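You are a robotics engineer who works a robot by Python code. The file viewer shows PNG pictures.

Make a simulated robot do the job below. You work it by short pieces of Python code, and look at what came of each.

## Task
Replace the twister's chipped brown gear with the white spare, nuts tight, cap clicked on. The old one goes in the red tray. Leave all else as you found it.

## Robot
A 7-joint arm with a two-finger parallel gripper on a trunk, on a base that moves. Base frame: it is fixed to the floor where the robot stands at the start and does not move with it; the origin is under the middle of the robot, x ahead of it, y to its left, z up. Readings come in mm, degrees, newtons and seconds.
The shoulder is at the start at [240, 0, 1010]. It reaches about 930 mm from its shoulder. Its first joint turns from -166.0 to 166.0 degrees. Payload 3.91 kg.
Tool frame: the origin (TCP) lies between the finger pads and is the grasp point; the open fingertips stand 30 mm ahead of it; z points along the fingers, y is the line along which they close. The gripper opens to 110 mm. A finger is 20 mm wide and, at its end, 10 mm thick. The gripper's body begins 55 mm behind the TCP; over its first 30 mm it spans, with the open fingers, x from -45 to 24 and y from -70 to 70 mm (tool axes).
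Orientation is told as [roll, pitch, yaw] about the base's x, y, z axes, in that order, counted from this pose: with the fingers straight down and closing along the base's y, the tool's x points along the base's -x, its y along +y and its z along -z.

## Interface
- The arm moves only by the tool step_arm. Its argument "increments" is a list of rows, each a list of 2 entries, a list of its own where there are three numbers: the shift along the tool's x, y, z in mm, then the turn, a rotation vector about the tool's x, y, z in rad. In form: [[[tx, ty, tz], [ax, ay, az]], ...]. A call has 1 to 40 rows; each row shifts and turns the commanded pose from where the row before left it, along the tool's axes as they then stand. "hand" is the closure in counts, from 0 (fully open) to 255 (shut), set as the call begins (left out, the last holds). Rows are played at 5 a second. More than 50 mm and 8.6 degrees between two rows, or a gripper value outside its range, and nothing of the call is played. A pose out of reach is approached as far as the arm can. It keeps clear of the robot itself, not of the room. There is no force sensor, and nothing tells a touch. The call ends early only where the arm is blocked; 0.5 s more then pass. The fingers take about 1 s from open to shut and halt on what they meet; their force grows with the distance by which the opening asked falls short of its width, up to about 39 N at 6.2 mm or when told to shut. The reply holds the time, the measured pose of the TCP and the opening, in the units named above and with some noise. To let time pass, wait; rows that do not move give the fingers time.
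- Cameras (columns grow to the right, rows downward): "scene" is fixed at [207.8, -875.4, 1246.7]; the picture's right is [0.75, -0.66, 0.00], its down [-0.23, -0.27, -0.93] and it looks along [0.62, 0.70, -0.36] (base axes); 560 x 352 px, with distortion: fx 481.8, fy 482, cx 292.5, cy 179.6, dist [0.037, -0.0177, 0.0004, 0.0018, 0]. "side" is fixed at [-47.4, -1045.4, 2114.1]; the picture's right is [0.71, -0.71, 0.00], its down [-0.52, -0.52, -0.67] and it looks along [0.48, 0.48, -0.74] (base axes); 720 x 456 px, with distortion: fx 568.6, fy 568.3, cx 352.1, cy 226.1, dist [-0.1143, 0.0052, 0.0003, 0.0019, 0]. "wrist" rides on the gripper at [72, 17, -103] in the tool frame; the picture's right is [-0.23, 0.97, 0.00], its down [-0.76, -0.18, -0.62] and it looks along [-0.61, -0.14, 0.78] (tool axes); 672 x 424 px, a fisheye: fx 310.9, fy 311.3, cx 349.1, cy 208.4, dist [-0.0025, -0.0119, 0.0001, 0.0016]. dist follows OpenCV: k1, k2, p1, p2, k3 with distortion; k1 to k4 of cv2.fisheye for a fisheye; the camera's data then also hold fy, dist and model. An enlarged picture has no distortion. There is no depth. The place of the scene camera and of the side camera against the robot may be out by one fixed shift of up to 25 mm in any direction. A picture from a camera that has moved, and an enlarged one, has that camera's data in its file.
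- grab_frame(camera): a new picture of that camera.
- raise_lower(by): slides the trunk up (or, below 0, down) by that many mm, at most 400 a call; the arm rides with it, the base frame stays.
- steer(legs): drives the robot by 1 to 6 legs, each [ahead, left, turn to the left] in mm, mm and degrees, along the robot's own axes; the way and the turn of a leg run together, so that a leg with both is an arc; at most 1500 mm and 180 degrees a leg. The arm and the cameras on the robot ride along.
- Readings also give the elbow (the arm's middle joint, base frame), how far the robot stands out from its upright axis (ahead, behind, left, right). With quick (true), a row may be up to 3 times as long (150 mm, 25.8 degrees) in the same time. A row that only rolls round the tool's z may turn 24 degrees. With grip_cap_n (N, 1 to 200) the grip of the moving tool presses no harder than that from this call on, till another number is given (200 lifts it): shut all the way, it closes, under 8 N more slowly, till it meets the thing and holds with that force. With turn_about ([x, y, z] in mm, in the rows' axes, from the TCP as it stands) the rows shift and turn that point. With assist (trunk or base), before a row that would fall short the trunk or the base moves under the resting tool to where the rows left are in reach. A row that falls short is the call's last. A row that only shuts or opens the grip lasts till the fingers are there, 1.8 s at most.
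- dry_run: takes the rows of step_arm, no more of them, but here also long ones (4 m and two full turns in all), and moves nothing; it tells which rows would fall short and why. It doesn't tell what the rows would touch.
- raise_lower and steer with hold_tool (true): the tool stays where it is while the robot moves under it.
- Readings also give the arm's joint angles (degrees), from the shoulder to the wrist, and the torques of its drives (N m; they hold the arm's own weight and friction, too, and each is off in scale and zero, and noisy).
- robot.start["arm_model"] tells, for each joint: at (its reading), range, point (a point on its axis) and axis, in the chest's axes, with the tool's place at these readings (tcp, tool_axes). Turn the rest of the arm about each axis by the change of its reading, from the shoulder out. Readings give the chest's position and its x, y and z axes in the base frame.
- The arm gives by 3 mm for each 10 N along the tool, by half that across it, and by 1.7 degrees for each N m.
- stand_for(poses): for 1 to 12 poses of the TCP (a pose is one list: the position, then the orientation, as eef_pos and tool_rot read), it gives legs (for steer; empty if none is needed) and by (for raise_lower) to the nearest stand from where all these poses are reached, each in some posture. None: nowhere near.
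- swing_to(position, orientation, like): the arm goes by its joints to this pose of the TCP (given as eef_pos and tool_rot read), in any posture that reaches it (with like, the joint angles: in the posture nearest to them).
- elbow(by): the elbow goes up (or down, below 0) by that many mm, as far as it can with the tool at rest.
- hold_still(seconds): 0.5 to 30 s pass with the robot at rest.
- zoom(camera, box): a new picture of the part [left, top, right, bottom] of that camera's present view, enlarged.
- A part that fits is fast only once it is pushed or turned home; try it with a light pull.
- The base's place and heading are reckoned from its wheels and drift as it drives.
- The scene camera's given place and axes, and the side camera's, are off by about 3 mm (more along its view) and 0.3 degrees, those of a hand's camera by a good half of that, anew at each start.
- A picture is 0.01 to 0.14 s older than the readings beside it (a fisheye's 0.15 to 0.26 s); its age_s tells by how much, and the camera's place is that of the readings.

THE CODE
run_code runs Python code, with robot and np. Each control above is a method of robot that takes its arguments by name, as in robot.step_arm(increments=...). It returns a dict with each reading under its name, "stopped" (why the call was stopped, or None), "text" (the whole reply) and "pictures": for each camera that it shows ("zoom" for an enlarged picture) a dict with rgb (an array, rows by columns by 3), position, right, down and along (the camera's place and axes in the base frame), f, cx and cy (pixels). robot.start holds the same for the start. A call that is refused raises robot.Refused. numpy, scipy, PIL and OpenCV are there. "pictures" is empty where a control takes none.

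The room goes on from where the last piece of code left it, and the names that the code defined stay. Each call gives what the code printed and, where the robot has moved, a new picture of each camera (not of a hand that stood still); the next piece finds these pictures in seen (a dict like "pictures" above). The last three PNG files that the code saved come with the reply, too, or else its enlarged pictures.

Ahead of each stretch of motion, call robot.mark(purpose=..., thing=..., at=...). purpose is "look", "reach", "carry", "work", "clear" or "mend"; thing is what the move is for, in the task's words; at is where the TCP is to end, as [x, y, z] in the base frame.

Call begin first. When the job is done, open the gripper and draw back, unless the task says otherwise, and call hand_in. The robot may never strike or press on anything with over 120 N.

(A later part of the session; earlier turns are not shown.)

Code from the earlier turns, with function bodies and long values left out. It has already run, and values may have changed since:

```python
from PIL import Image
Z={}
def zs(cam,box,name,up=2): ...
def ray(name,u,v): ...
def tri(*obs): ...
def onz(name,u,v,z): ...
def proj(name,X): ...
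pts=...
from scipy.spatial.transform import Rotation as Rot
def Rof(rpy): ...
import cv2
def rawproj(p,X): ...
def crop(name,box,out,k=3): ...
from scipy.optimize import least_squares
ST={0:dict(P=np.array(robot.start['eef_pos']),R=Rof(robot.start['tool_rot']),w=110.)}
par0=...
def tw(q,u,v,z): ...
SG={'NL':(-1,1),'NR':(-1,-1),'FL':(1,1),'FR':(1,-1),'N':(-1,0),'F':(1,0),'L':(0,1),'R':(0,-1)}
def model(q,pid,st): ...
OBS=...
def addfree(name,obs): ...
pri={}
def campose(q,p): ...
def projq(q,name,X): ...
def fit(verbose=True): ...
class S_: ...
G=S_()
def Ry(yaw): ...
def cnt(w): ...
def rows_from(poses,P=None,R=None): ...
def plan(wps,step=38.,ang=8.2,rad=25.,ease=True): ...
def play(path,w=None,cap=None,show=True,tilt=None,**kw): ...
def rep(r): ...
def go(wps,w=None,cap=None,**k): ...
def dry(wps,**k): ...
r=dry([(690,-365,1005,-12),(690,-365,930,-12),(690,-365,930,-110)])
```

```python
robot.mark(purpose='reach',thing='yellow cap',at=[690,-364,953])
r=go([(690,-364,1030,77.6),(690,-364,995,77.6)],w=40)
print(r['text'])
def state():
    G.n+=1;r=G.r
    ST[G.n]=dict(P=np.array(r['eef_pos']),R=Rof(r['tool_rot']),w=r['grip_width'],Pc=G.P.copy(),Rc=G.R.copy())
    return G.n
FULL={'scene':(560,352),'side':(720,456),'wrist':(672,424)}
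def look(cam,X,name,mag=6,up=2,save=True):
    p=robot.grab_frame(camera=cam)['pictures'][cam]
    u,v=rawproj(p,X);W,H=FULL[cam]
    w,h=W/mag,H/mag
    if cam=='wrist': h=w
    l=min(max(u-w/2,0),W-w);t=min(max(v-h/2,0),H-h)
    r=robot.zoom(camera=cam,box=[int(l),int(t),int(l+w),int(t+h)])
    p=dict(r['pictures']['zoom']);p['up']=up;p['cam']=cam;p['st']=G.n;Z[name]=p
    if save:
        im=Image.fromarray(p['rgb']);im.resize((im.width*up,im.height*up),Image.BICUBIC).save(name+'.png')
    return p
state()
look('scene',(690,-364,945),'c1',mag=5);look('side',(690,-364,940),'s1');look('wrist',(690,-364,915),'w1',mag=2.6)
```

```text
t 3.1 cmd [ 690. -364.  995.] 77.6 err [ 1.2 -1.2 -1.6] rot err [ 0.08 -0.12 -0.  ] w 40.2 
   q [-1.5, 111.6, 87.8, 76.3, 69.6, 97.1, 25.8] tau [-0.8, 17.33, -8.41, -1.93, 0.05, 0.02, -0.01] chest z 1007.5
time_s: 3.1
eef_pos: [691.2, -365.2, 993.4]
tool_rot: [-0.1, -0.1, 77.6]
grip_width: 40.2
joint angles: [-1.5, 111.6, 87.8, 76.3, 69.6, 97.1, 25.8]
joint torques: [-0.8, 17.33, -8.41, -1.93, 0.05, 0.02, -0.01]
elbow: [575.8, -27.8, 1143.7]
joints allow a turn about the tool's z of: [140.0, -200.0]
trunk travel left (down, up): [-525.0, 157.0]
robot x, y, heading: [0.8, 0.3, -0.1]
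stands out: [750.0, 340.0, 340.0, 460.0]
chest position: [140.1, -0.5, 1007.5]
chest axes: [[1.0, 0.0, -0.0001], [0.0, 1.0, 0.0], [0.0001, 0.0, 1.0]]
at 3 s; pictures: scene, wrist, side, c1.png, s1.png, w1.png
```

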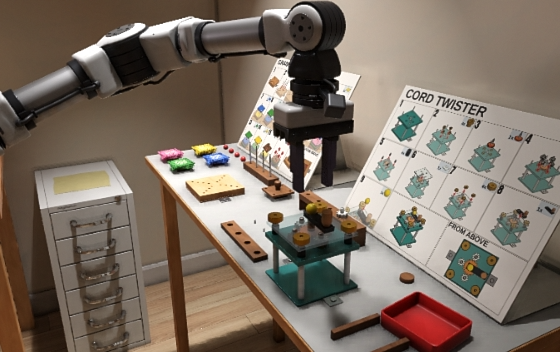

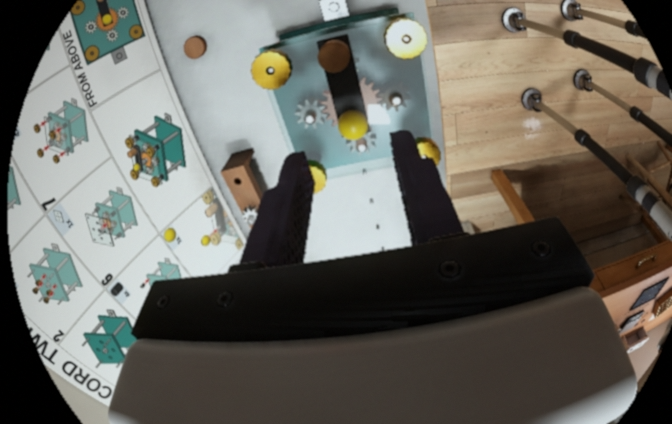

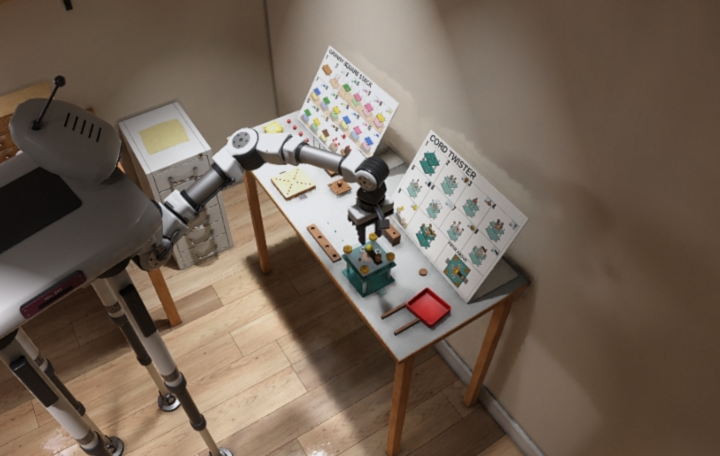

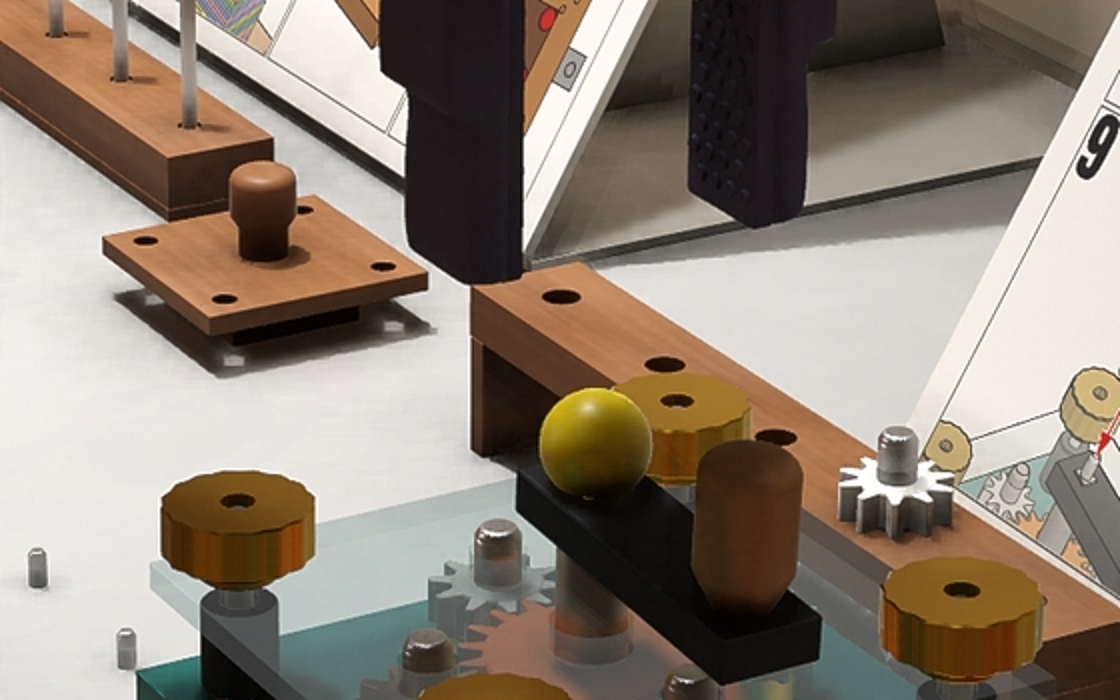

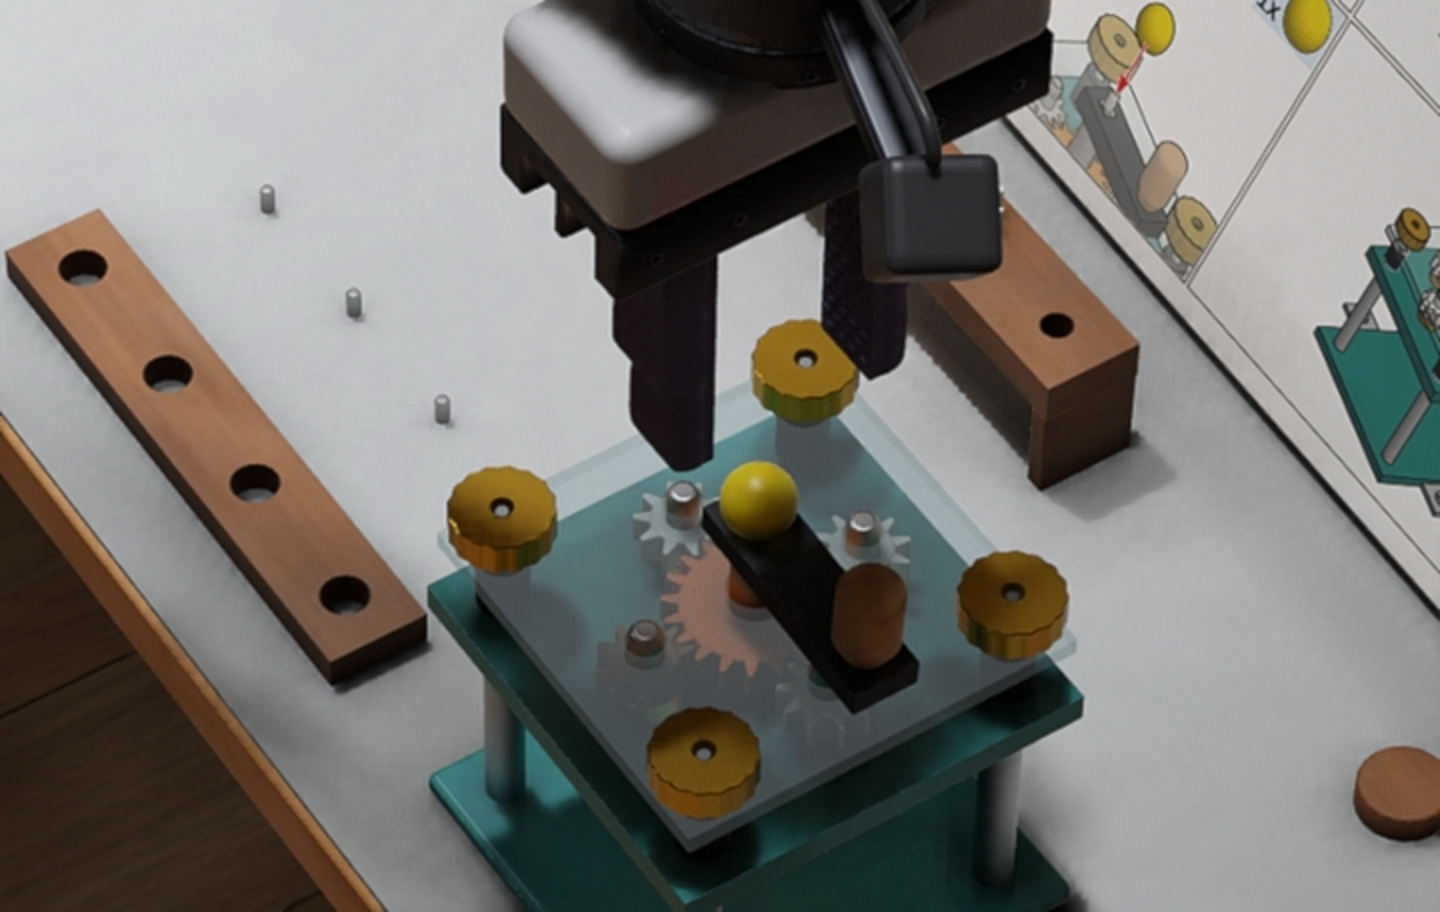

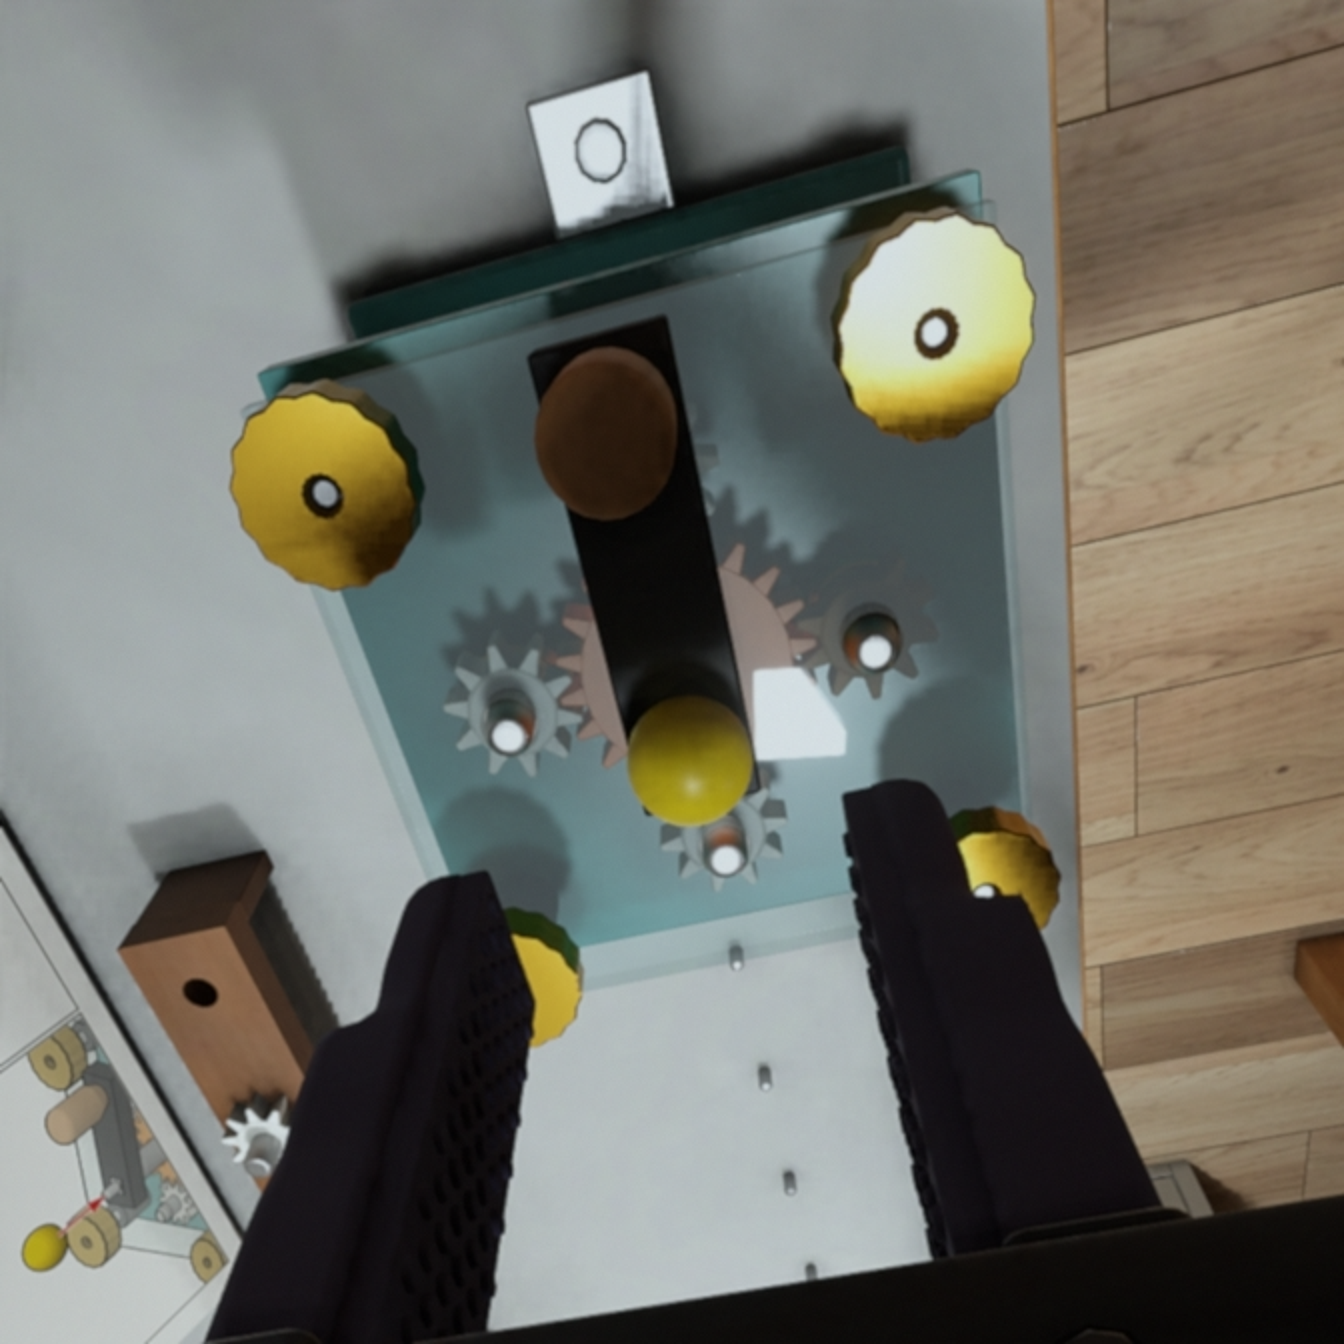

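```python
par0.update(tipy=0.3,lidv=52.5,ctilt=0.,lu0=0.,lv0=0.)
_m=model
def model(q,pid,st):
    k,*r=pid.split(':')
    if k=='tip':
        S=ST[st];return S['P']+S['R']@np.array([float(r[0])*q['tipx'],float(r[1])*(S['w']/2+q['tipy']),q['tipz']])
    if k=='crank':
        X=_m(q,pid,st)
        if r[1]=='1': X[2]+=q['ctilt']
        return X
    if k in('lidt','lidb'):
        a,b=SG[r[0]];return tw(q,a*q['lid'],b*q['lidv'],q['zlt' if k=='lidt' else 'zlb'])
    return _m(q,pid,st)
del par0['lu0'],par0['lv0']
OBS=[o for o in OBS if not(o[0]=='w0' and o[3]=='plt:NL')]
OBS+=[('c1',690,190,'tip:-1:-1'),('c1',750,227,'tip:1:-1'),('c1',523,277,'tip:1:1'),('s1',868,379,'tip:1:-1'),('s1',713,458,'tip:1:1'),
('w1',487,872,'tip:1:-1'),('w1',534,1003,'tip:-1:-1'),('w1',843,796,'tip:1:1'),
('w1',936,333,'nut:NR'),('w1',322,495,'nut:FR'),('w1',690,760,'cap'),('w1',875,652,'gear:N'),('w1',509,736,'gear:F'),('w1',726,860,'gear:L'),
('w1',978,170,'plt:NR'),('w1',258,374,'plt:FR'),('w1',994,201,'lidt:NR'),('w1',528,356,'crank:1:1:t'),('w1',667,316,'crank:-1:1:t'),
('w0',700,575,'plt:NL')][:-1]
addfree('rack5',[('k3',1304,59),('w1',200,992)])
addfree('rackc',[('k3',1285,190),('w1',225,926)])
addfree('pin3',[('k3',58,209),('c1',126,635),('w1',765,1083)])
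addfree('pin2',[('s1',353,294),('c1',38,554),('w1',790,1188)])
addfree('tabc',[('s_tray',318,414),('c_tray',135,353),('w1',647,71)])
addfree('tabd',[('s_tray',384,378),('c_tray',219,323),('w1',528,105)])
addfree('spare',[('k2',908,159),('w1',258,1169)])
Q=fit()
```

```text
{'cx': 688.33, 'cy': -365.78, 'yaw': -12.26, 's': 42.08, 'znut': 910.81, 'zcap': 928.39, 'lid': 52.94, 'zlt': 897.59, 'zlb': 892.95, 'pl': 54.89, 'zpt': 877.22, 'zpb': 869.97, 'g': 29.99, 'zg': 901.67, 'zct': 922.06, 'zcb': 914.99, 'cw': 8.79, 'c0': 9.07, 'c1': 52.56, 'cyaw': -0.17, 'ztab': 790.0, 'tipx': 9.47, 'tipz': 30.03, 'hole4_x': 668.6, 'hole4_y': -246.88, 'hole4_z': 809.04, 'hole3_x': 678.01, 'hole3_y': -204.37, 'hole3_z': 808.75, 'hole2_x': 687.3, 'hole2_y': -162.12, 'hole2_z': 808.59, 'puck_x': 808.73, 'puck_y': -469.2, 'puck_z': 807.56, 'rail1a_x': 609.31, 'rail1a_y': -494.96, 'rail1a_z': 812.37, 'rail1b_x': 687.4, 'rail1b_y': -506.23, 'rail1b_z': 813.59, 'rail2b_x': 675.31, 'rail2b_y': -564.68, 'rail2b_z': 813.28, 'rail1bot_x': 609.31, 'rail1bot_y': -495.92, 'rail1bot_z': 800.24, 'strip_corner_x': 651.16, 'strip_corner_y': -260.13, 'strip_corner_z': 809.29, 'scene_t0': -1.26, 'scene_r0': 0.11, 'scene_t1': 0.62, 'scene_r1': -0.14, 'scene_t2': 5.83, 'scene_r2': 0.02, 'side_t0': 1.32, 'side_r0': -0.11, 'side_t1': 0.53, 'side_r1': -0.22, 'side_t2': -2.74, 'side_r2': 0.07, 'sh0': 4.13, 'wrist_t0': -2.66, 'wrist_r0': -0.24, 'sh1': 7.21, 'wrist_t1': -0.3, 'wrist_r1': 0.32, 'sh2': -6.93, 'wrist_t2': -3.47, 'wrist_r2': 0.25, 'tipy': 1.0, 'lidv': 52.96, 'ctilt': -3.45, 'rack5_x': 839.87, 'rack5_y': -326.24, 'rack5_z': 835.7, 'rackc_x': 822.66, 'rackc_y': -338.71, 'rackc_z': 835.16, 'pin3_x': 713.62, 'pin3_y': -235.42, 'pin3_z': 837.41, 'pin2_x': 722.14, 'pin2_y': -194.77, 'pin2_z': 836.89, 'tabc_x':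 661.15, 'tabc_y': -438.48, 'tabc_z': 801.13, 'tabd_x': 683.15, 'tabd_y': -443.54, 'tabd_z': 801.67, 'spare_x': 847.91, 'spare_y': -284.45, 'spare_z': 855.89}
('w0', 516, 790, 'cap') [ 3.93 -2.45]
('w_f0', 808, 521, 'tip:1:1') [0.1  2.29]
('w_f0', 271, 640, 'tip:1:-1') [4.   0.12]
('w_f0', 305, 706, 'tip:-1:-1') [4.24 0.55]
('w1', 534, 1003, 'tip:-1:-1') [-0.63 -2.39]
('w1', 843, 796, 'tip:1:1') [-2.15 -1.4 ]
('w1', 690, 760, 'cap') [-0.02  3.6 ]
('c1', 126, 635, 'free:pin3') [69.    0.47]
('w1', 765, 1083, 'free:pin3') [33.45 -0.24]
('c1', 38, 554, 'free:pin2') [61.29  0.52]
('w1', 790, 1188, 'free:pin2') [33.07  4.72]
at 3 s; pictures: none, as the robot has not moved
```

```python
for n in ['w0','w1']:
    p=Z[n];S=ST[p['st']];M=np.array([p['right'],p['down'],p['along']]).T
    print(S['R'].T@(p['position']-S['P']));print(np.round(S['R'].T@M,4).tolist())
print(robot.start['text'])
AM=robot.start['arm_model']
def fk(qd,chest,cax=np.eye(3)):
    T=np.eye(4)
    for a,a0,pt,ax in zip(qd,AM['at'],AM['point'],AM['axis']):
        ax=np.array(ax)/np.linalg.norm(ax);Rr=Rot.from_rotvec(ax*np.radians(a-a0)).as_matrix()
        A=np.eye(4);A[:3,:3]=Rr;A[:3,3]=np.array(pt)-Rr@pt;T=T@A
    return np.array(cax).T@(T[:3,:3]@AM['tcp']+T[:3,3])+chest
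print(fk(G.r['joint angles'],G.r['chest position'],G.r['chest axes']),G.r['eef_pos'])
OBS=[o for o in OBS if o[3] not in('free:pin3','free:pin2')]
addfree('pin3',[('k3',58,209),('w1',765,1083)])
addfree('pin2',[('s1',353,294),('c1',126,635),('w1',790,1188)])
addfree('pin1',[('s1',267,190),('c1',38,554)])
Q=fit()
```

```text
[  74.03   16.15 -103.47]
[[-0.2245, -0.7631, -0.6061], [0.9745, -0.1752, -0.1403], [0.0009, -0.6221, 0.7829]]
[  72.02   18.04 -102.86]
[[-0.2236, -0.761, -0.609], [0.9746, -0.1747, -0.1398], [0.0001, -0.6248, 0.7807]]
time_s: 0.0
eef_pos: [539.7, -53.9, 1079.9]
tool_rot: [0.1, 0.0, -0.1]
grip_width: 110.0
joint angles: [-64.2, 117.4, 54.8, 122.1, 47.7, 100.9, 109.0]
joint torques: [-0.4, 9.37, -6.06, -4.31, 0.01, 0.13, 0.02]
elbow: [400.6, 262.9, 1195.1]
trunk travel left (down, up): [-525.0, 157.0]
robot x, y, heading: [0.8, 0.3, -0.1]
stands out: [585.0, 340.0, 340.0, 340.0]
chest position: [139.8, 0.3, 1011.0]
chest axes: [[1.0, 0.0, 0.0], [0.0, 1.0, 0.0], [0.0, 0.0, 1.0]]
[ 690.86 -364.73  992.45] [691.2, -365.2, 993.4]
{'cx': 688.39, 'cy': -365.58, 'yaw': -12.22, 's': 42.05, 'znut': 910.75, 'zcap': 928.33, 'lid': 52.89, 'zlt': 897.54, 'zlb': 892.91, 'pl': 54.85, 'zpt': 877.18, 'zpb': 869.96, 'g': 29.94, 'zg': 901.6, 'zct': 922.01, 'zcb': 914.94, 'cw': 8.78, 'c0': 9.07, 'c1': 52.53, 'cyaw': -0.16, 'ztab': 790.0, 'tipx': 9.4, 'tipz': 30.03, 'hole4_x': 668.19, 'hole4_y': -247.19, 'hole4_z': 809.46, 'hole3_x': 677.73, 'hole3_y': -204.44, 'hole3_z': 808.92, 'hole2_x': 686.95, 'hole2_y': -162.26, 'hole2_z': 808.79, 'puck_x': 808.47, 'puck_y': -469.01, 'puck_z': 807.81, 'rail1a_x': 609.53, 'rail1a_y': -494.77, 'rail1a_z': 812.37, 'rail1b_x': 687.48, 'rail1b_y': -506.0, 'rail1b_z': 813.67, 'rail2b_x': 675.53, 'rail2b_y': -564.38, 'rail2b_z': 813.28, 'rail1bot_x':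 609.49, 'rail1bot_y': -495.76, 'rail1bot_z': 800.29, 'strip_corner_x': 650.81, 'strip_corner_y': -260.4, 'strip_corner_z': 809.67, 'scene_t0': -1.07, 'scene_r0': 0.14, 'scene_t1': 1.48, 'scene_r1': -0.22, 'scene_t2': 4.5, 'scene_r2': 0.02, 'side_t0': 1.14, 'side_r0': -0.19, 'side_t1': -0.25, 'side_r1': -0.24, 'side_t2': -3.03, 'side_r2': 0.04, 'sh0': 6.07, 'wrist_t0': -2.46, 'wrist_r0': -0.19, 'sh1': 8.18, 'wrist_t1': -0.15, 'wrist_r1': 0.27, 'sh2': -7.16, 'wrist_t2': -2.93, 'wrist_r2': 0.22, 'tipy': 0.89, 'lidv': 52.93, 'ctilt': -3.46, 'rack5_x': 839.16, 'rack5_y': -326.56, 'rack5_z': 836.45, 'rackc_x': 822.32, 'rackc_y': -338.78, 'rackc_z': 835.45, 'pin3_x': 730.73, 'pin3_y': -217.38, 'pin3_z': 807.45, 'pin2_x': 740.16, 'pin2_y': -174.65, 'pin2_z': 806.21, 'tabc_x': 661.27, 'tabc_y': -438.32, 'tabc_z': 801.16, 'tabd_x': 683.25, 'tabd_y': -443.37, 'tabd_z': 801.73, 'spare_x': 847.24, 'spare_y': -284.63, 'spare_z': 856.27, 'pin1_x': 749.8, 'pin1_y': -132.3, 'pin1_z': 806.02}
('w0', 516, 790, 'cap') [ 4.09 -2.27]
('w_f0', 808, 521, 'tip:1:1') [0.17 2.19]
('w_f0', 271, 640, 'tip:1:-1') [3.88 0.04]
('w_f0', 305, 706, 'tip:-1:-1') [4.08 0.4 ]
('w1', 534, 1003, 'tip:-1:-1') [-0.71 -2.7 ]
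('w1', 843, 796, 'tip:1:1') [-2.35 -1.54]
('w1', 690, 760, 'cap') [0.06 3.85]
at 3 s; pictures: none, as the robot has not moved
```

```python
for i in range(4):
    r=robot.hold_still(seconds=.5)
    p=robot.grab_frame(camera='wrist')['pictures']['wrist']
    print(r['eef_pos'],r['tool_rot'],r['grip_width'],r['chest position'],r['robot x, y, heading'],p['position'],p['along'].tolist(),r['joint angles'],r['joint torques'])
print(Z['w1']['position'],Z['w1']['along'].tolist())
```

```text
[691.1, -365.0, 993.7] [-0.1, 0.0, 77.6] 40.2 [140.1, -0.5, 1007.5] [0.8, 0.3, -0.1] [ 657.8 -431.5 1096.5] [0.2691, 0.565, -0.7799] [-1.5, 111.6, 87.7, 76.4, 69.6, 97.1, 25.8] [-0.57, 17.57, -8.12, -2.07, 0.01, 0.14, 0.03]
[691.1, -364.9, 993.8] [-0.1, 0.0, 77.6] 40.2 [140.1, -0.5, 1007.5] [0.8, 0.3, -0.1] [ 657.8 -431.5 1096.6] [0.269, 0.565, -0.7799] [-1.5, 111.6, 87.7, 76.4, 69.5, 97.1, 25.8] [-0.47, 17.46, -8.05, -2.12, 0.02, 0.1, 0.04]
[691.1, -364.9, 993.8] [-0.1, 0.0, 77.6] 40.2 [140.1, -0.5, 1007.5] [0.8, 0.3, -0.1] [ 657.8 -431.5 1096.6] [0.269, 0.565, -0.7799] [-1.5, 111.6, 87.7, 76.4, 69.5, 97.1, 25.8] [-0.43, 17.43, -8.12, -2.14, 0.02, 0.11, 0.04]
[691.1, -365.0, 993.8] [-0.1, 0.0, 77.6] 40.2 [140.1, -0.5, 1007.5] [0.8, 0.3, -0.1] [ 657.8 -431.5 1096.6] [0.269, 0.565, -0.7799] [-1.5, 111.6, 87.7, 76.4, 69.5, 97.1, 25.8] [-0.53, 17.51, -8.1, -2.06, 0.02, 0.1, 0.04]
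[ 657.9 -431.8 1096.1] [0.2689, 0.5658, -0.7794]
at 5 s; pictures: scene, wrist, side
```

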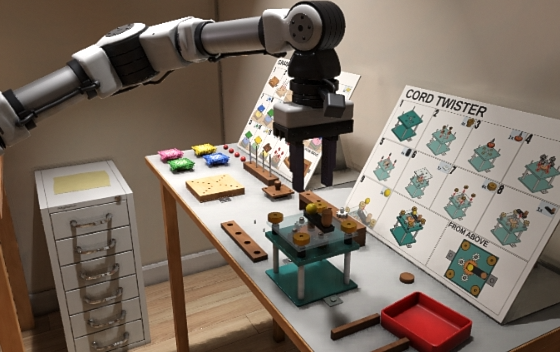

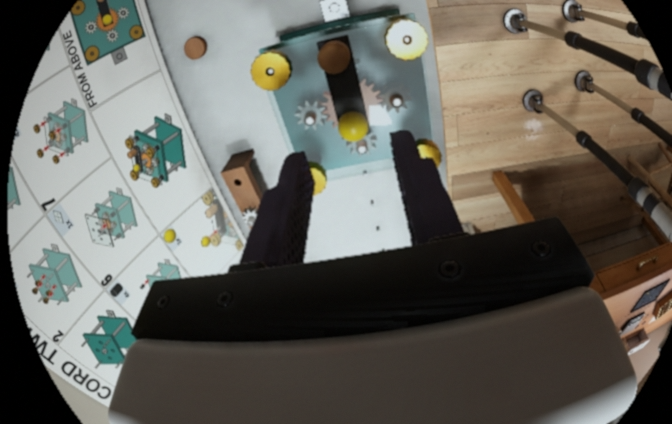

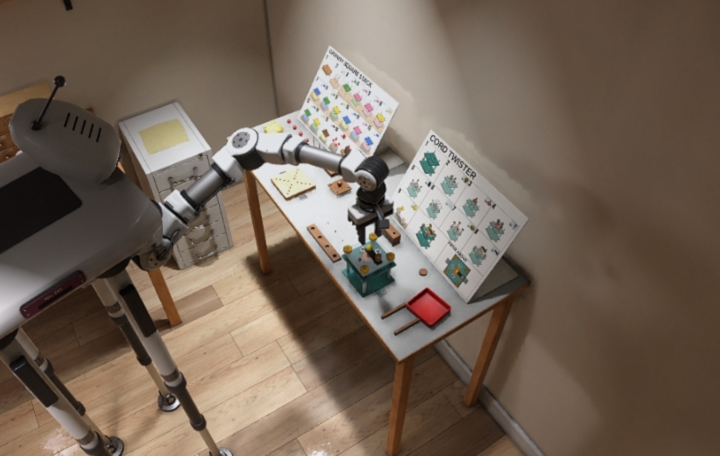

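```python
G.r=r
MCT=Rot.from_matrix(np.array([[-0.224,-0.762,-0.6075],[0.9746,-0.175,-0.140],[0.0005,-0.6235,0.7818]])).as_matrix()
def state():
    G.n+=1;r=G.r
    p=robot.grab_frame(camera='wrist')['pictures']['wrist']
    M=Rot.from_matrix(np.array([p['right'],p['down'],p['along']]).T).as_matrix()
    ST[G.n]=dict(P=np.array(r['eef_pos']),Rr=Rof(r['tool_rot']),R=M@MCT.T,C=np.array(p['position']),w=r['grip_width'],Pc=G.P.copy(),Rc=G.R.copy())
    return G.n
for i,n in ((0,'w0'),(1,'w1')):
    p=Z[n];M=Rot.from_matrix(np.array([p['right'],p['down'],p['along']]).T).as_matrix()
    ST[i].update(Rr=ST[i]['R'],R=M@MCT.T,C=np.array(p['position']))
state()
look('wrist',(690,-364,915),'w2',mag=2.6)
look('wrist',G.P+[0,0,-25],'w2f',mag=4)
look('wrist',(690,-400,915),'w2n',mag=3.3)
```

```text
at 5 s; pictures: w2.png, w2f.png, w2n.png
```

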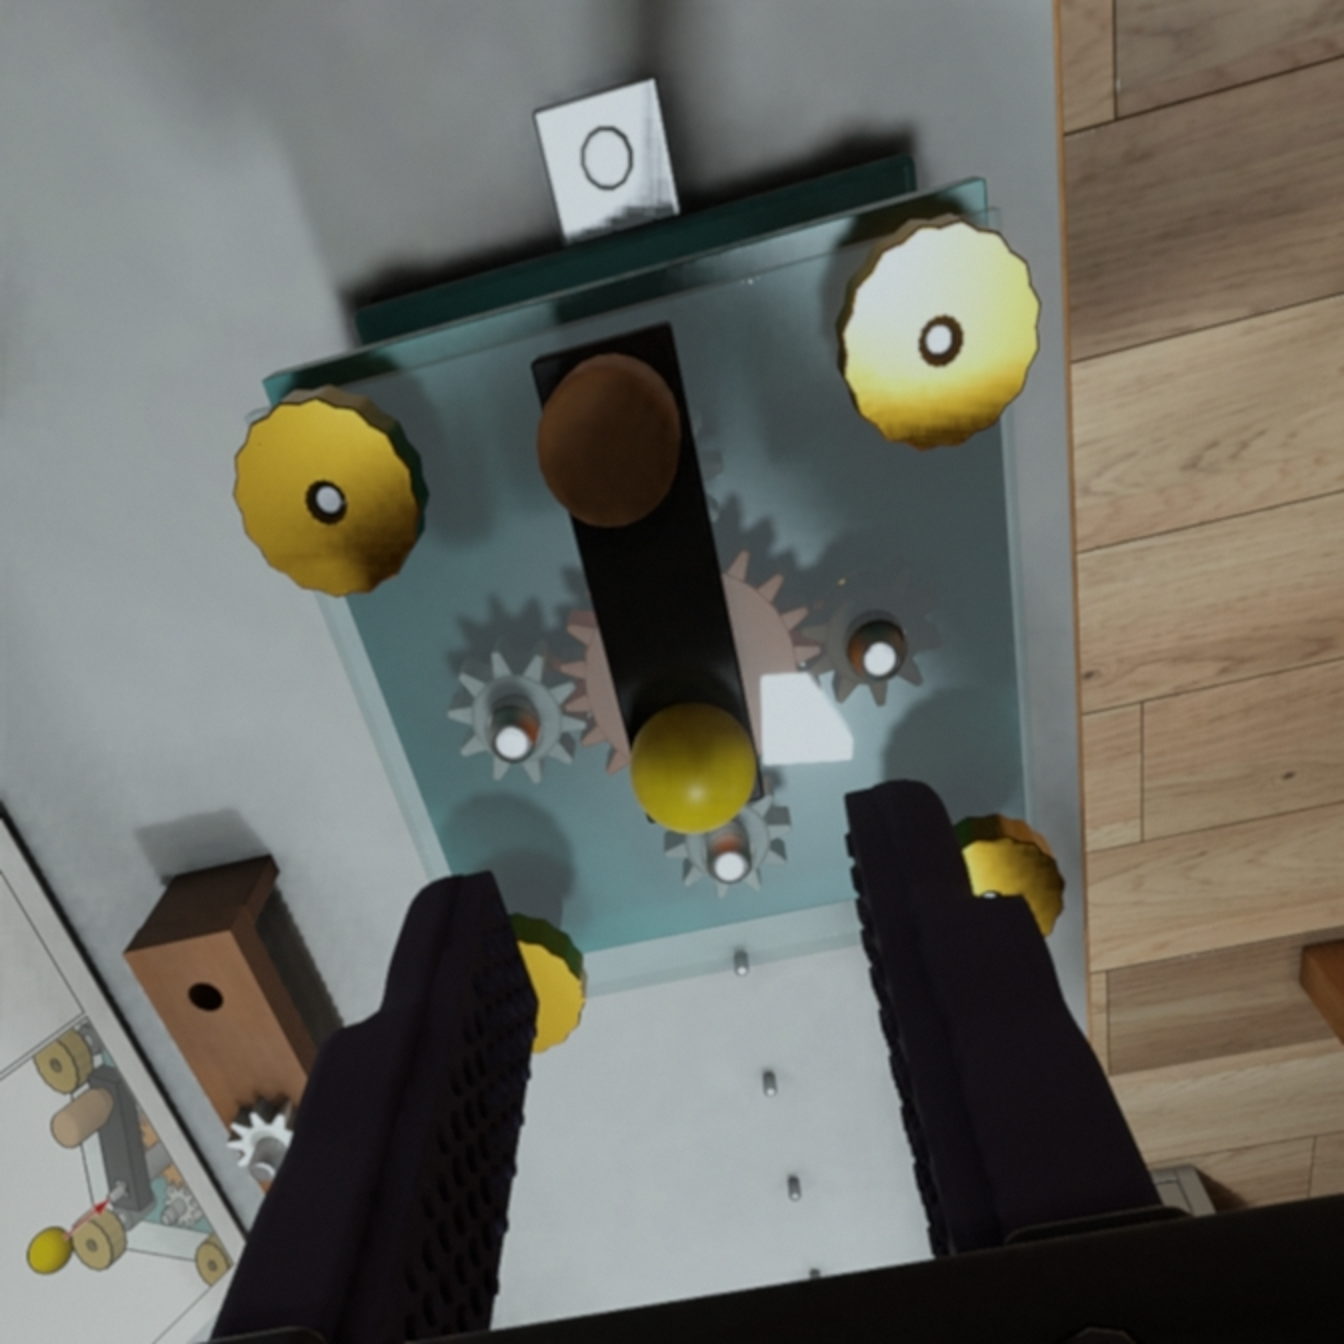

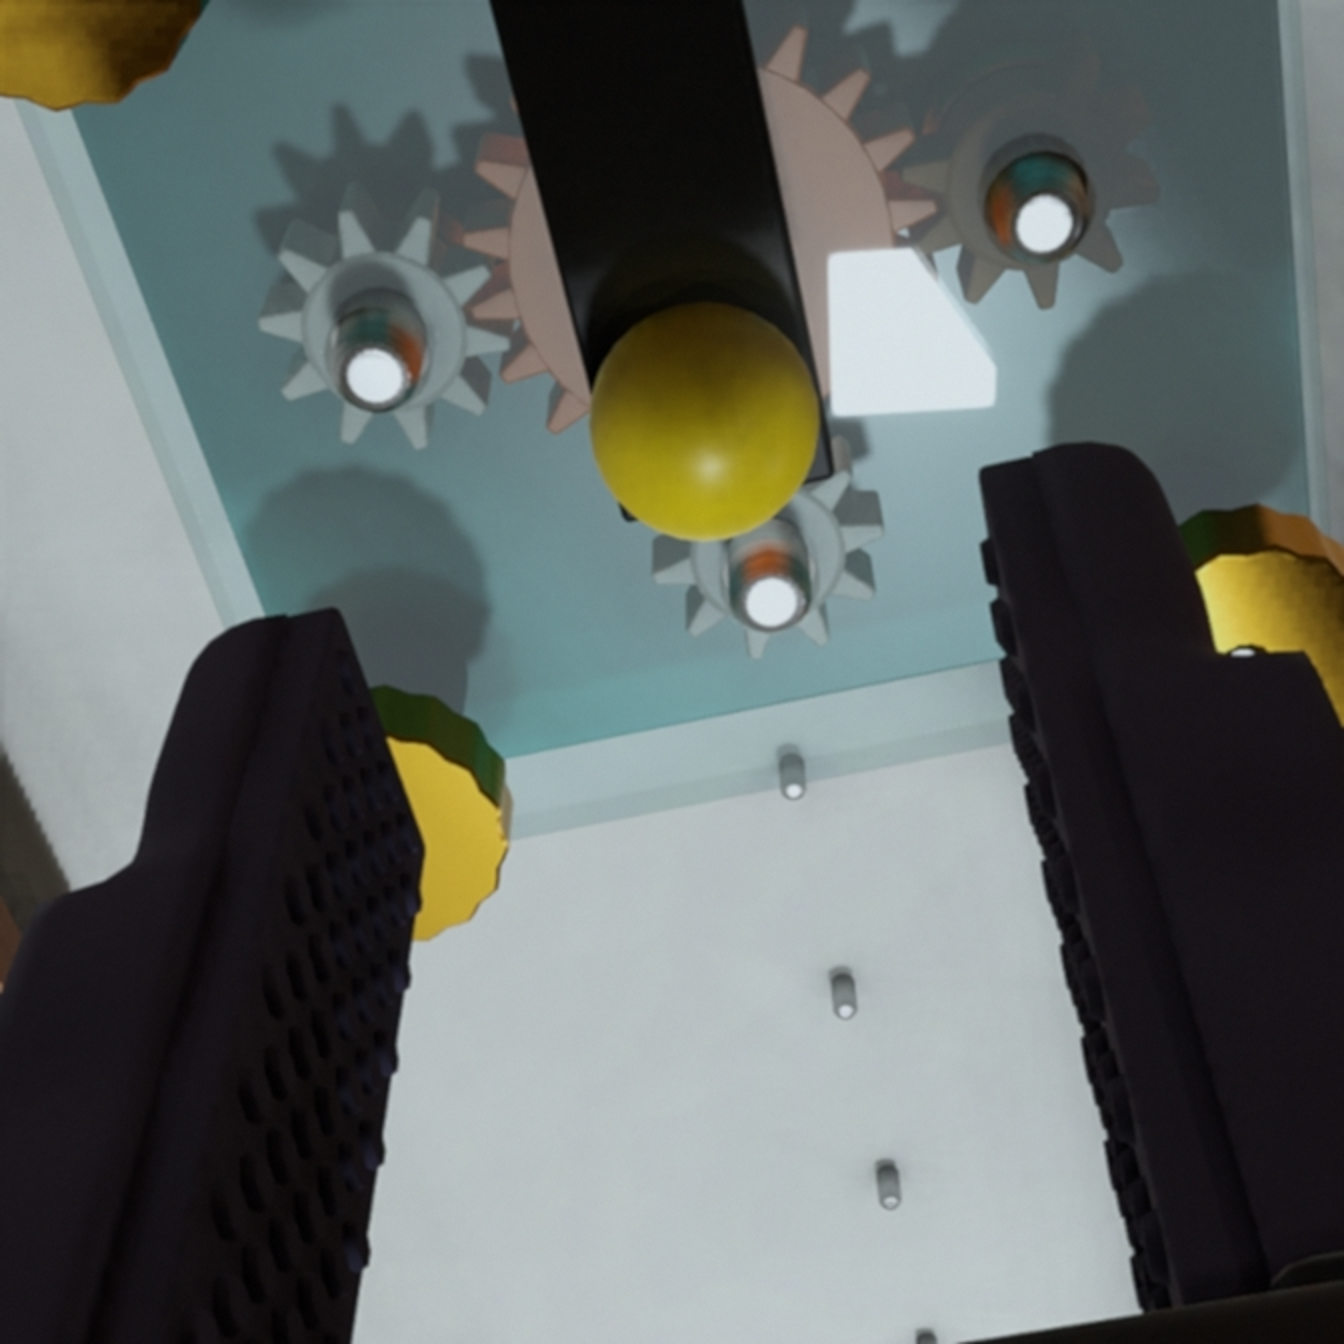

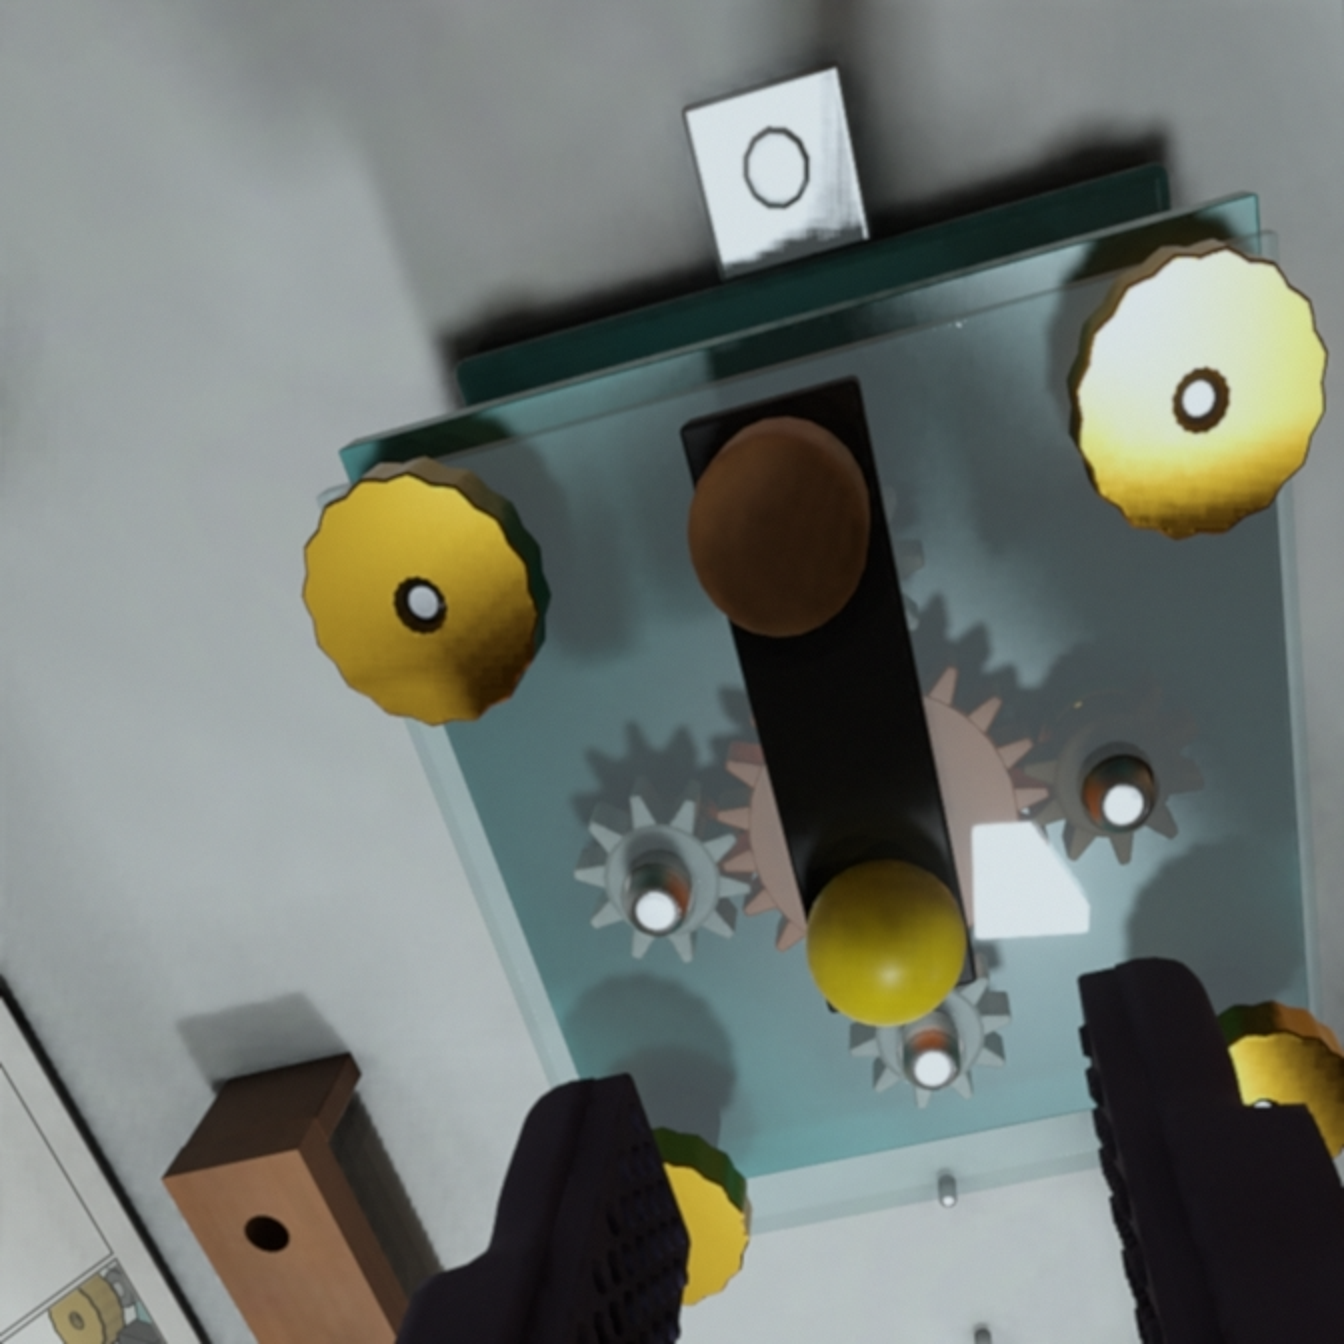

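```python
OBS=[o for o in OBS if o[0]!='w1' and o[3]!='cap']
OBS+=[('w2',941,340,'nut:NR'),('w2',326,502,'nut:FR'),('w2n',1201,400,'nut:NR'),('w2n',420,605,'nut:FR'),
('w2f',1043,223,'gear:N'),('w2f',375,375,'gear:F'),('w2f',772,602,'gear:L'),
('w2n',1257,194,'plt:NR'),('w2n',339,448,'plt:FR'),('w2n',1277,232,'lidt:NR'),('w2n',681,429,'crank:1:1:t'),('w2n',859,376,'crank:-1:1:t'),
('w2f',833,476,'crank:-1:0:t'),('w2f',623,521,'crank:1:0:t'),
('w2f',338,607,'tip:1:-1'),('w2f',425,850,'tip:-1:-1'),('w2f',979,469,'tip:1:1'),
('w2n',267,1234,'free:rack5'),('w2n',300,1150,'free:rackc'),('w2f',845,1011,'free:pin3'),('w2f',890,1202,'free:pin2'),
('w2n',836,67,'free:tabc'),('w2n',684,110,'free:tabd'),('w2',264,1173,'free:spare')]
def ballfit(name,guess):
    """cone fit to the yellow ball's outline: returns the pixel of its centre and its half angle"""
    p=Z[name];im=p['rgb'].astype(float);up=p['up']
    s=cv2.GaussianBlur((np.minimum(im[...,0],im[...,1])-im[...,2])/(im.max(2)+25),(0,0),.7)
    u0,v0,r0=[g/up for g in guess];E=[]
    from scipy.ndimage import map_coordinates
    for a in np.linspace(0,2*np.pi,120,endpoint=False):
        t=np.linspace(.85*r0,1.15*r0,80);x=u0+t*np.cos(a);y=v0+t*np.sin(a)
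        pr=map_coordinates(s,[y,x],order=1);g=-np.gradient(pr);i=np.argmax(g)
        if pr[:10].mean()-pr[-10:].mean()>.25: E.append((x[i],y[i]))
    E=np.array(E);D=np.c_[(E[:,0]-p['cx'])/p['f'],(E[:,1]-p['cy'])/p['f'],np.ones(len(E))];D/=np.linalg.norm(D,axis=1)[:,None]
    def f(x):
        c=np.array([x[0],x[1],1]);c/=np.linalg.norm(c);return (np.arccos(D@c)-x[2])*p['f']
    o=least_squares(f,[(u0-p['cx'])/p['f'],(v0-p['cy'])/p['f'],r0/p['f']],loss='cauchy',f_scale=.4,x_scale=1e-3)
    x=o.x
    return (p['cx']+p['f']*x[0]+.5)*up-.5,(p['cy']+p['f']*x[1]+.5)*up-.5,x[2],len(E),np.median(abs(o.fun))
bb={n:ballfit(n,g) for n,g in dict(w2f=(704,421,116),c1=(596,443,56),s1=(759,500,39),c_tw=(523,151,61),s_tw=(680,337,40)).items()}
print(bb)
addfree('cap',[(n,b[0],b[1]) for n,b in bb.items()])
par0.update(cgx=72.,cgy=17.,bx=0.,by=0.)
for k in('zcap','ztab'): par0.pop(k,None)
def toolP(q,st):
    S=ST[st];return S['C']-S['R']@np.array([q['cgx'],q['cgy'],-103.])
_m2=model
def model(q,pid,st):
    if pid.startswith('tip'):
        r=pid.split(':')[1:];S=ST[st]
        return toolP(q,st)+S['R']@np.array([float(r[0])*q['tipx'],float(r[1])*(S['w']/2+q['tipy']),q['tipz']])
    return _m2(q,pid,st)
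def fit(verbose=True,q0=None):
    keys=list(par0);q0=q0 or {}
    def res(x):
        q=dict(zip(keys,x));o=[]
        for n,u,v,pid in OBS:
            sg=Z[n]['up']*.6*(2.5 if pid.startswith('tip') else 1)*(2 if n in('w0','w_f0','c1','s1') else 1)
            o+=list((projq(q,n,model(q,pid,Z[n]['st']))-[u,v])/sg)
        for st,S in ST.items(): o+=list((toolP(q,st)[:2]+[q['bx'],q['by']]-S['P'][:2])/.2)
        o+=[q[k]/s for k,s in pri.items()]+[(q['tipx']-10)/.5,(q['tipz']-30)/.5,(q['tipy']-.5)/.5]
        return np.array(o)
    s=least_squares(res,[q0.get(k,par0[k]) for k in keys],loss='soft_l1',f_scale=1.5,x_scale='jac')
    q=dict(zip(keys,s.x))
    if verbose:
        print({k:round(float(v),2) for k,v in q.items()})
        r=s.fun
        for i,o in enumerate(OBS):
            if np.hypot(*r[2*i:2*i+2])>2: print(o,r[2*i:2*i+2])
    return q
Q=fit(q0=Q)
def fr(n): return np.array([Q[n+c] for c in('_x','_y','_z')])
for n,b in bb.items(): print(n,'ball radius',np.linalg.norm(fr('cap')-campose(Q,Z[n])[0])*np.sin(b[2]))
print(toolP(Q,2),G.P)
```

```text
{'w2f': (np.float64(704.2045068897265), np.float64(421.66994528725434), np.float64(0.049177916622187824), 120, np.float64(0.43055036671506586)), 'c1': (np.float64(594.2395630869195), np.float64(442.5678278607726), np.float64(0.011925184150186159), 62, np.float64(0.4714838240136583)), 's1': (np.float64(758.8076093166392), np.float64(500.3747451276664), np.float64(0.005908873706570926), 98, np.float64(0.2580042822394666)), 'c_tw': (np.float64(522.3013330601101), np.float64(149.9173898409218), np.float64(0.012007430005761809), 71, np.float64(0.3768981765082975)), 's_tw': (np.float64(679.6042350529758), np.float64(335.0084563377915), np.float64(0.005766900818438311), 111, np.float64(0.4091841644214313))}
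{'cx': 687.02, 'cy': -364.37, 'yaw': -12.36, 's': 42.16, 'znut': 909.96, 'lid': 53.05, 'zlt': 896.71, 'zlb': 892.06, 'pl': 55.04, 'zpt': 876.32, 'zpb': 869.09, 'g': 29.99, 'zg': 900.76, 'zct': 921.32, 'zcb': 914.23, 'cw': 8.86, 'c0': 9.04, 'c1': 52.75, 'cyaw': -0.22, 'tipx': 9.68, 'tipz': 29.98, 'hole4_x': 666.97, 'hole4_y': -245.67, 'hole4_z': 808.59, 'hole3_x': 676.33, 'hole3_y': -203.23, 'hole3_z': 808.48, 'hole2_x': 685.48, 'hole2_y': -161.15, 'hole2_z': 808.54, 'puck_x': 807.54, 'puck_y': -468.08, 'puck_z': 806.57, 'rail1a_x': 607.92, 'rail1a_y': -493.6, 'rail1a_z': 810.97, 'rail1b_x': 686.12, 'rail1b_y': -504.98, 'rail1b_z': 812.3, 'rail2b_x': 674.11, 'rail2b_y': -563.47, 'rail2b_z': 811.75, 'rail1bot_x': 607.92, 'rail1bot_y': -494.57, 'rail1bot_z': 798.83, 'strip_corner_x': 649.52, 'strip_corner_y': -258.89, 'strip_corner_z': 808.79, 'scene_t0': -0.73, 'scene_r0': 0.21, 'scene_t1': 1.41, 'scene_r1': -0.12, 'scene_t2': 5.23, 'scene_r2': 0.06, 'side_t0': 0.64, 'side_r0': -0.08, 'side_t1': 0.31, 'side_r1': -0.17, 'side_t2': -4.1, 'side_r2': 0.09, 'sh0': 1.38, 'wrist_t0': 0.29, 'wrist_r0': -0.02, 'sh1': 8.11, 'wrist_t1': -1.3, 'wrist_r1': -0.08, 'sh2': -7.55, 'wrist_t2': -0.81, 'wrist_r2': 0.08, 'tipy': 0.82, 'lidv': 53.1, 'ctilt': -3.54, 'rack5_x': 837.25, 'rack5_y': -326.28, 'rack5_z': 837.23, 'rackc_x': 820.57, 'rackc_y': -338.22, 'rackc_z': 835.68, 'pin3_x': 730.18, 'pin3_y': -215.3, 'pin3_z': 806.22, 'pin2_x': 739.75, 'pin2_y': -172.2, 'pin2_z': 805.14, 'tabc_x': 659.69, 'tabc_y': -437.4, 'tabc_z': 800.18, 'tabd_x': 681.77, 'tabd_y': -442.55, 'tabd_z': 800.77, 'spare_x': 845.74, 'spare_y': -284.13, 'spare_z': 856.0, 'pin1_x': 748.99, 'pin1_y': -130.61, 'pin1_z': 805.32, 'cap_x': 686.68, 'cap_y': -365.16, 'cap_z': 928.19, 'cgx': 71.88, 'cgy': 15.61, 'bx': 2.37, 'by':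 -0.55}
('w2n', 681, 429, 'crank:1:1:t') [-0.55 -2.43]
('w2n', 859, 376, 'crank:-1:1:t') [-1.28  2.22]
w2f ball radius 9.031650304615003
c1 ball radius 8.99404752132301
s1 ball radius 9.13429642203904
c_tw ball radius 9.05607488248504
s_tw ball radius 8.914828558061133
[ 688.72 -364.42  993.82] [ 690. -364.  995.]
at 5 s; pictures: none, as the robot has not moved
```

```python
G.P=toolP(Q,2).copy()
YW=77.6
def bias(): return np.array([Q['bx'],Q['by'],0])
def rep(r):
    e=np.array(r['eef_pos'])-bias()-G.P
    er=np.degrees(Rot.from_matrix(Rof(r['tool_rot'])@G.R.T).as_rotvec())
    G.e=e;G.er=er
    print('t',r['time_s'],'cmd',G.P,round(G.yaw,1),'err',e,'rot err',er,'w',r['grip_width'],'\n   q',r['joint angles'],'tau',r['joint torques'],'chest z',r['chest position'][2])
def go(wps,w=None,cap=None,settle=0,**k):
    pk={a:k.pop(a) for a in ('step','ang','rad','ease') if a in k}
    path=plan(wps,**pk);path+= [path[-1]]*settle
    return play(path,w=w,cap=cap,**k)
def grip(w,cap=None,n=1):
    return play([np.r_[G.P,G.yaw]]*n,w=w,cap=cap)
def tool(X): # base point -> tool frame of the latest state
    return ST[G.n]['R'].T@(np.asarray(X)-toolP(Q,G.n))
def tip(dz=0): return G.P+[0,0,-30+dz]
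def three(name,X,wm=4,cm=6):
    state();look('scene',X,'c'+name,mag=cm);look('side',X,'s'+name);look('wrist',X,'w'+name,mag=wm)
    print('true tool',toolP(Q,G.n))
go([(686.7,-365.2,952.6,YW)],w=30,step=16,settle=2)
three('3',fr('cap'))
```

```text
t 6.8 cmd [ 686.7 -365.2  952.6] 77.6 err [-0.97 -0.65  0.3 ] rot err [-0.02 -0.1   0.  ] w 29.9 
   q [-2.4, 108.8, 89.7, 80.0, 71.7, 93.5, 24.0] tau [-0.45, 17.05, -8.33, -1.71, 0.05, 0.05, -0.01] chest z 1007.5
true tool [ 686.25 -366.03  951.76]
at 7 s; pictures: scene, wrist, side, c3.png, s3.png, w3.png
```

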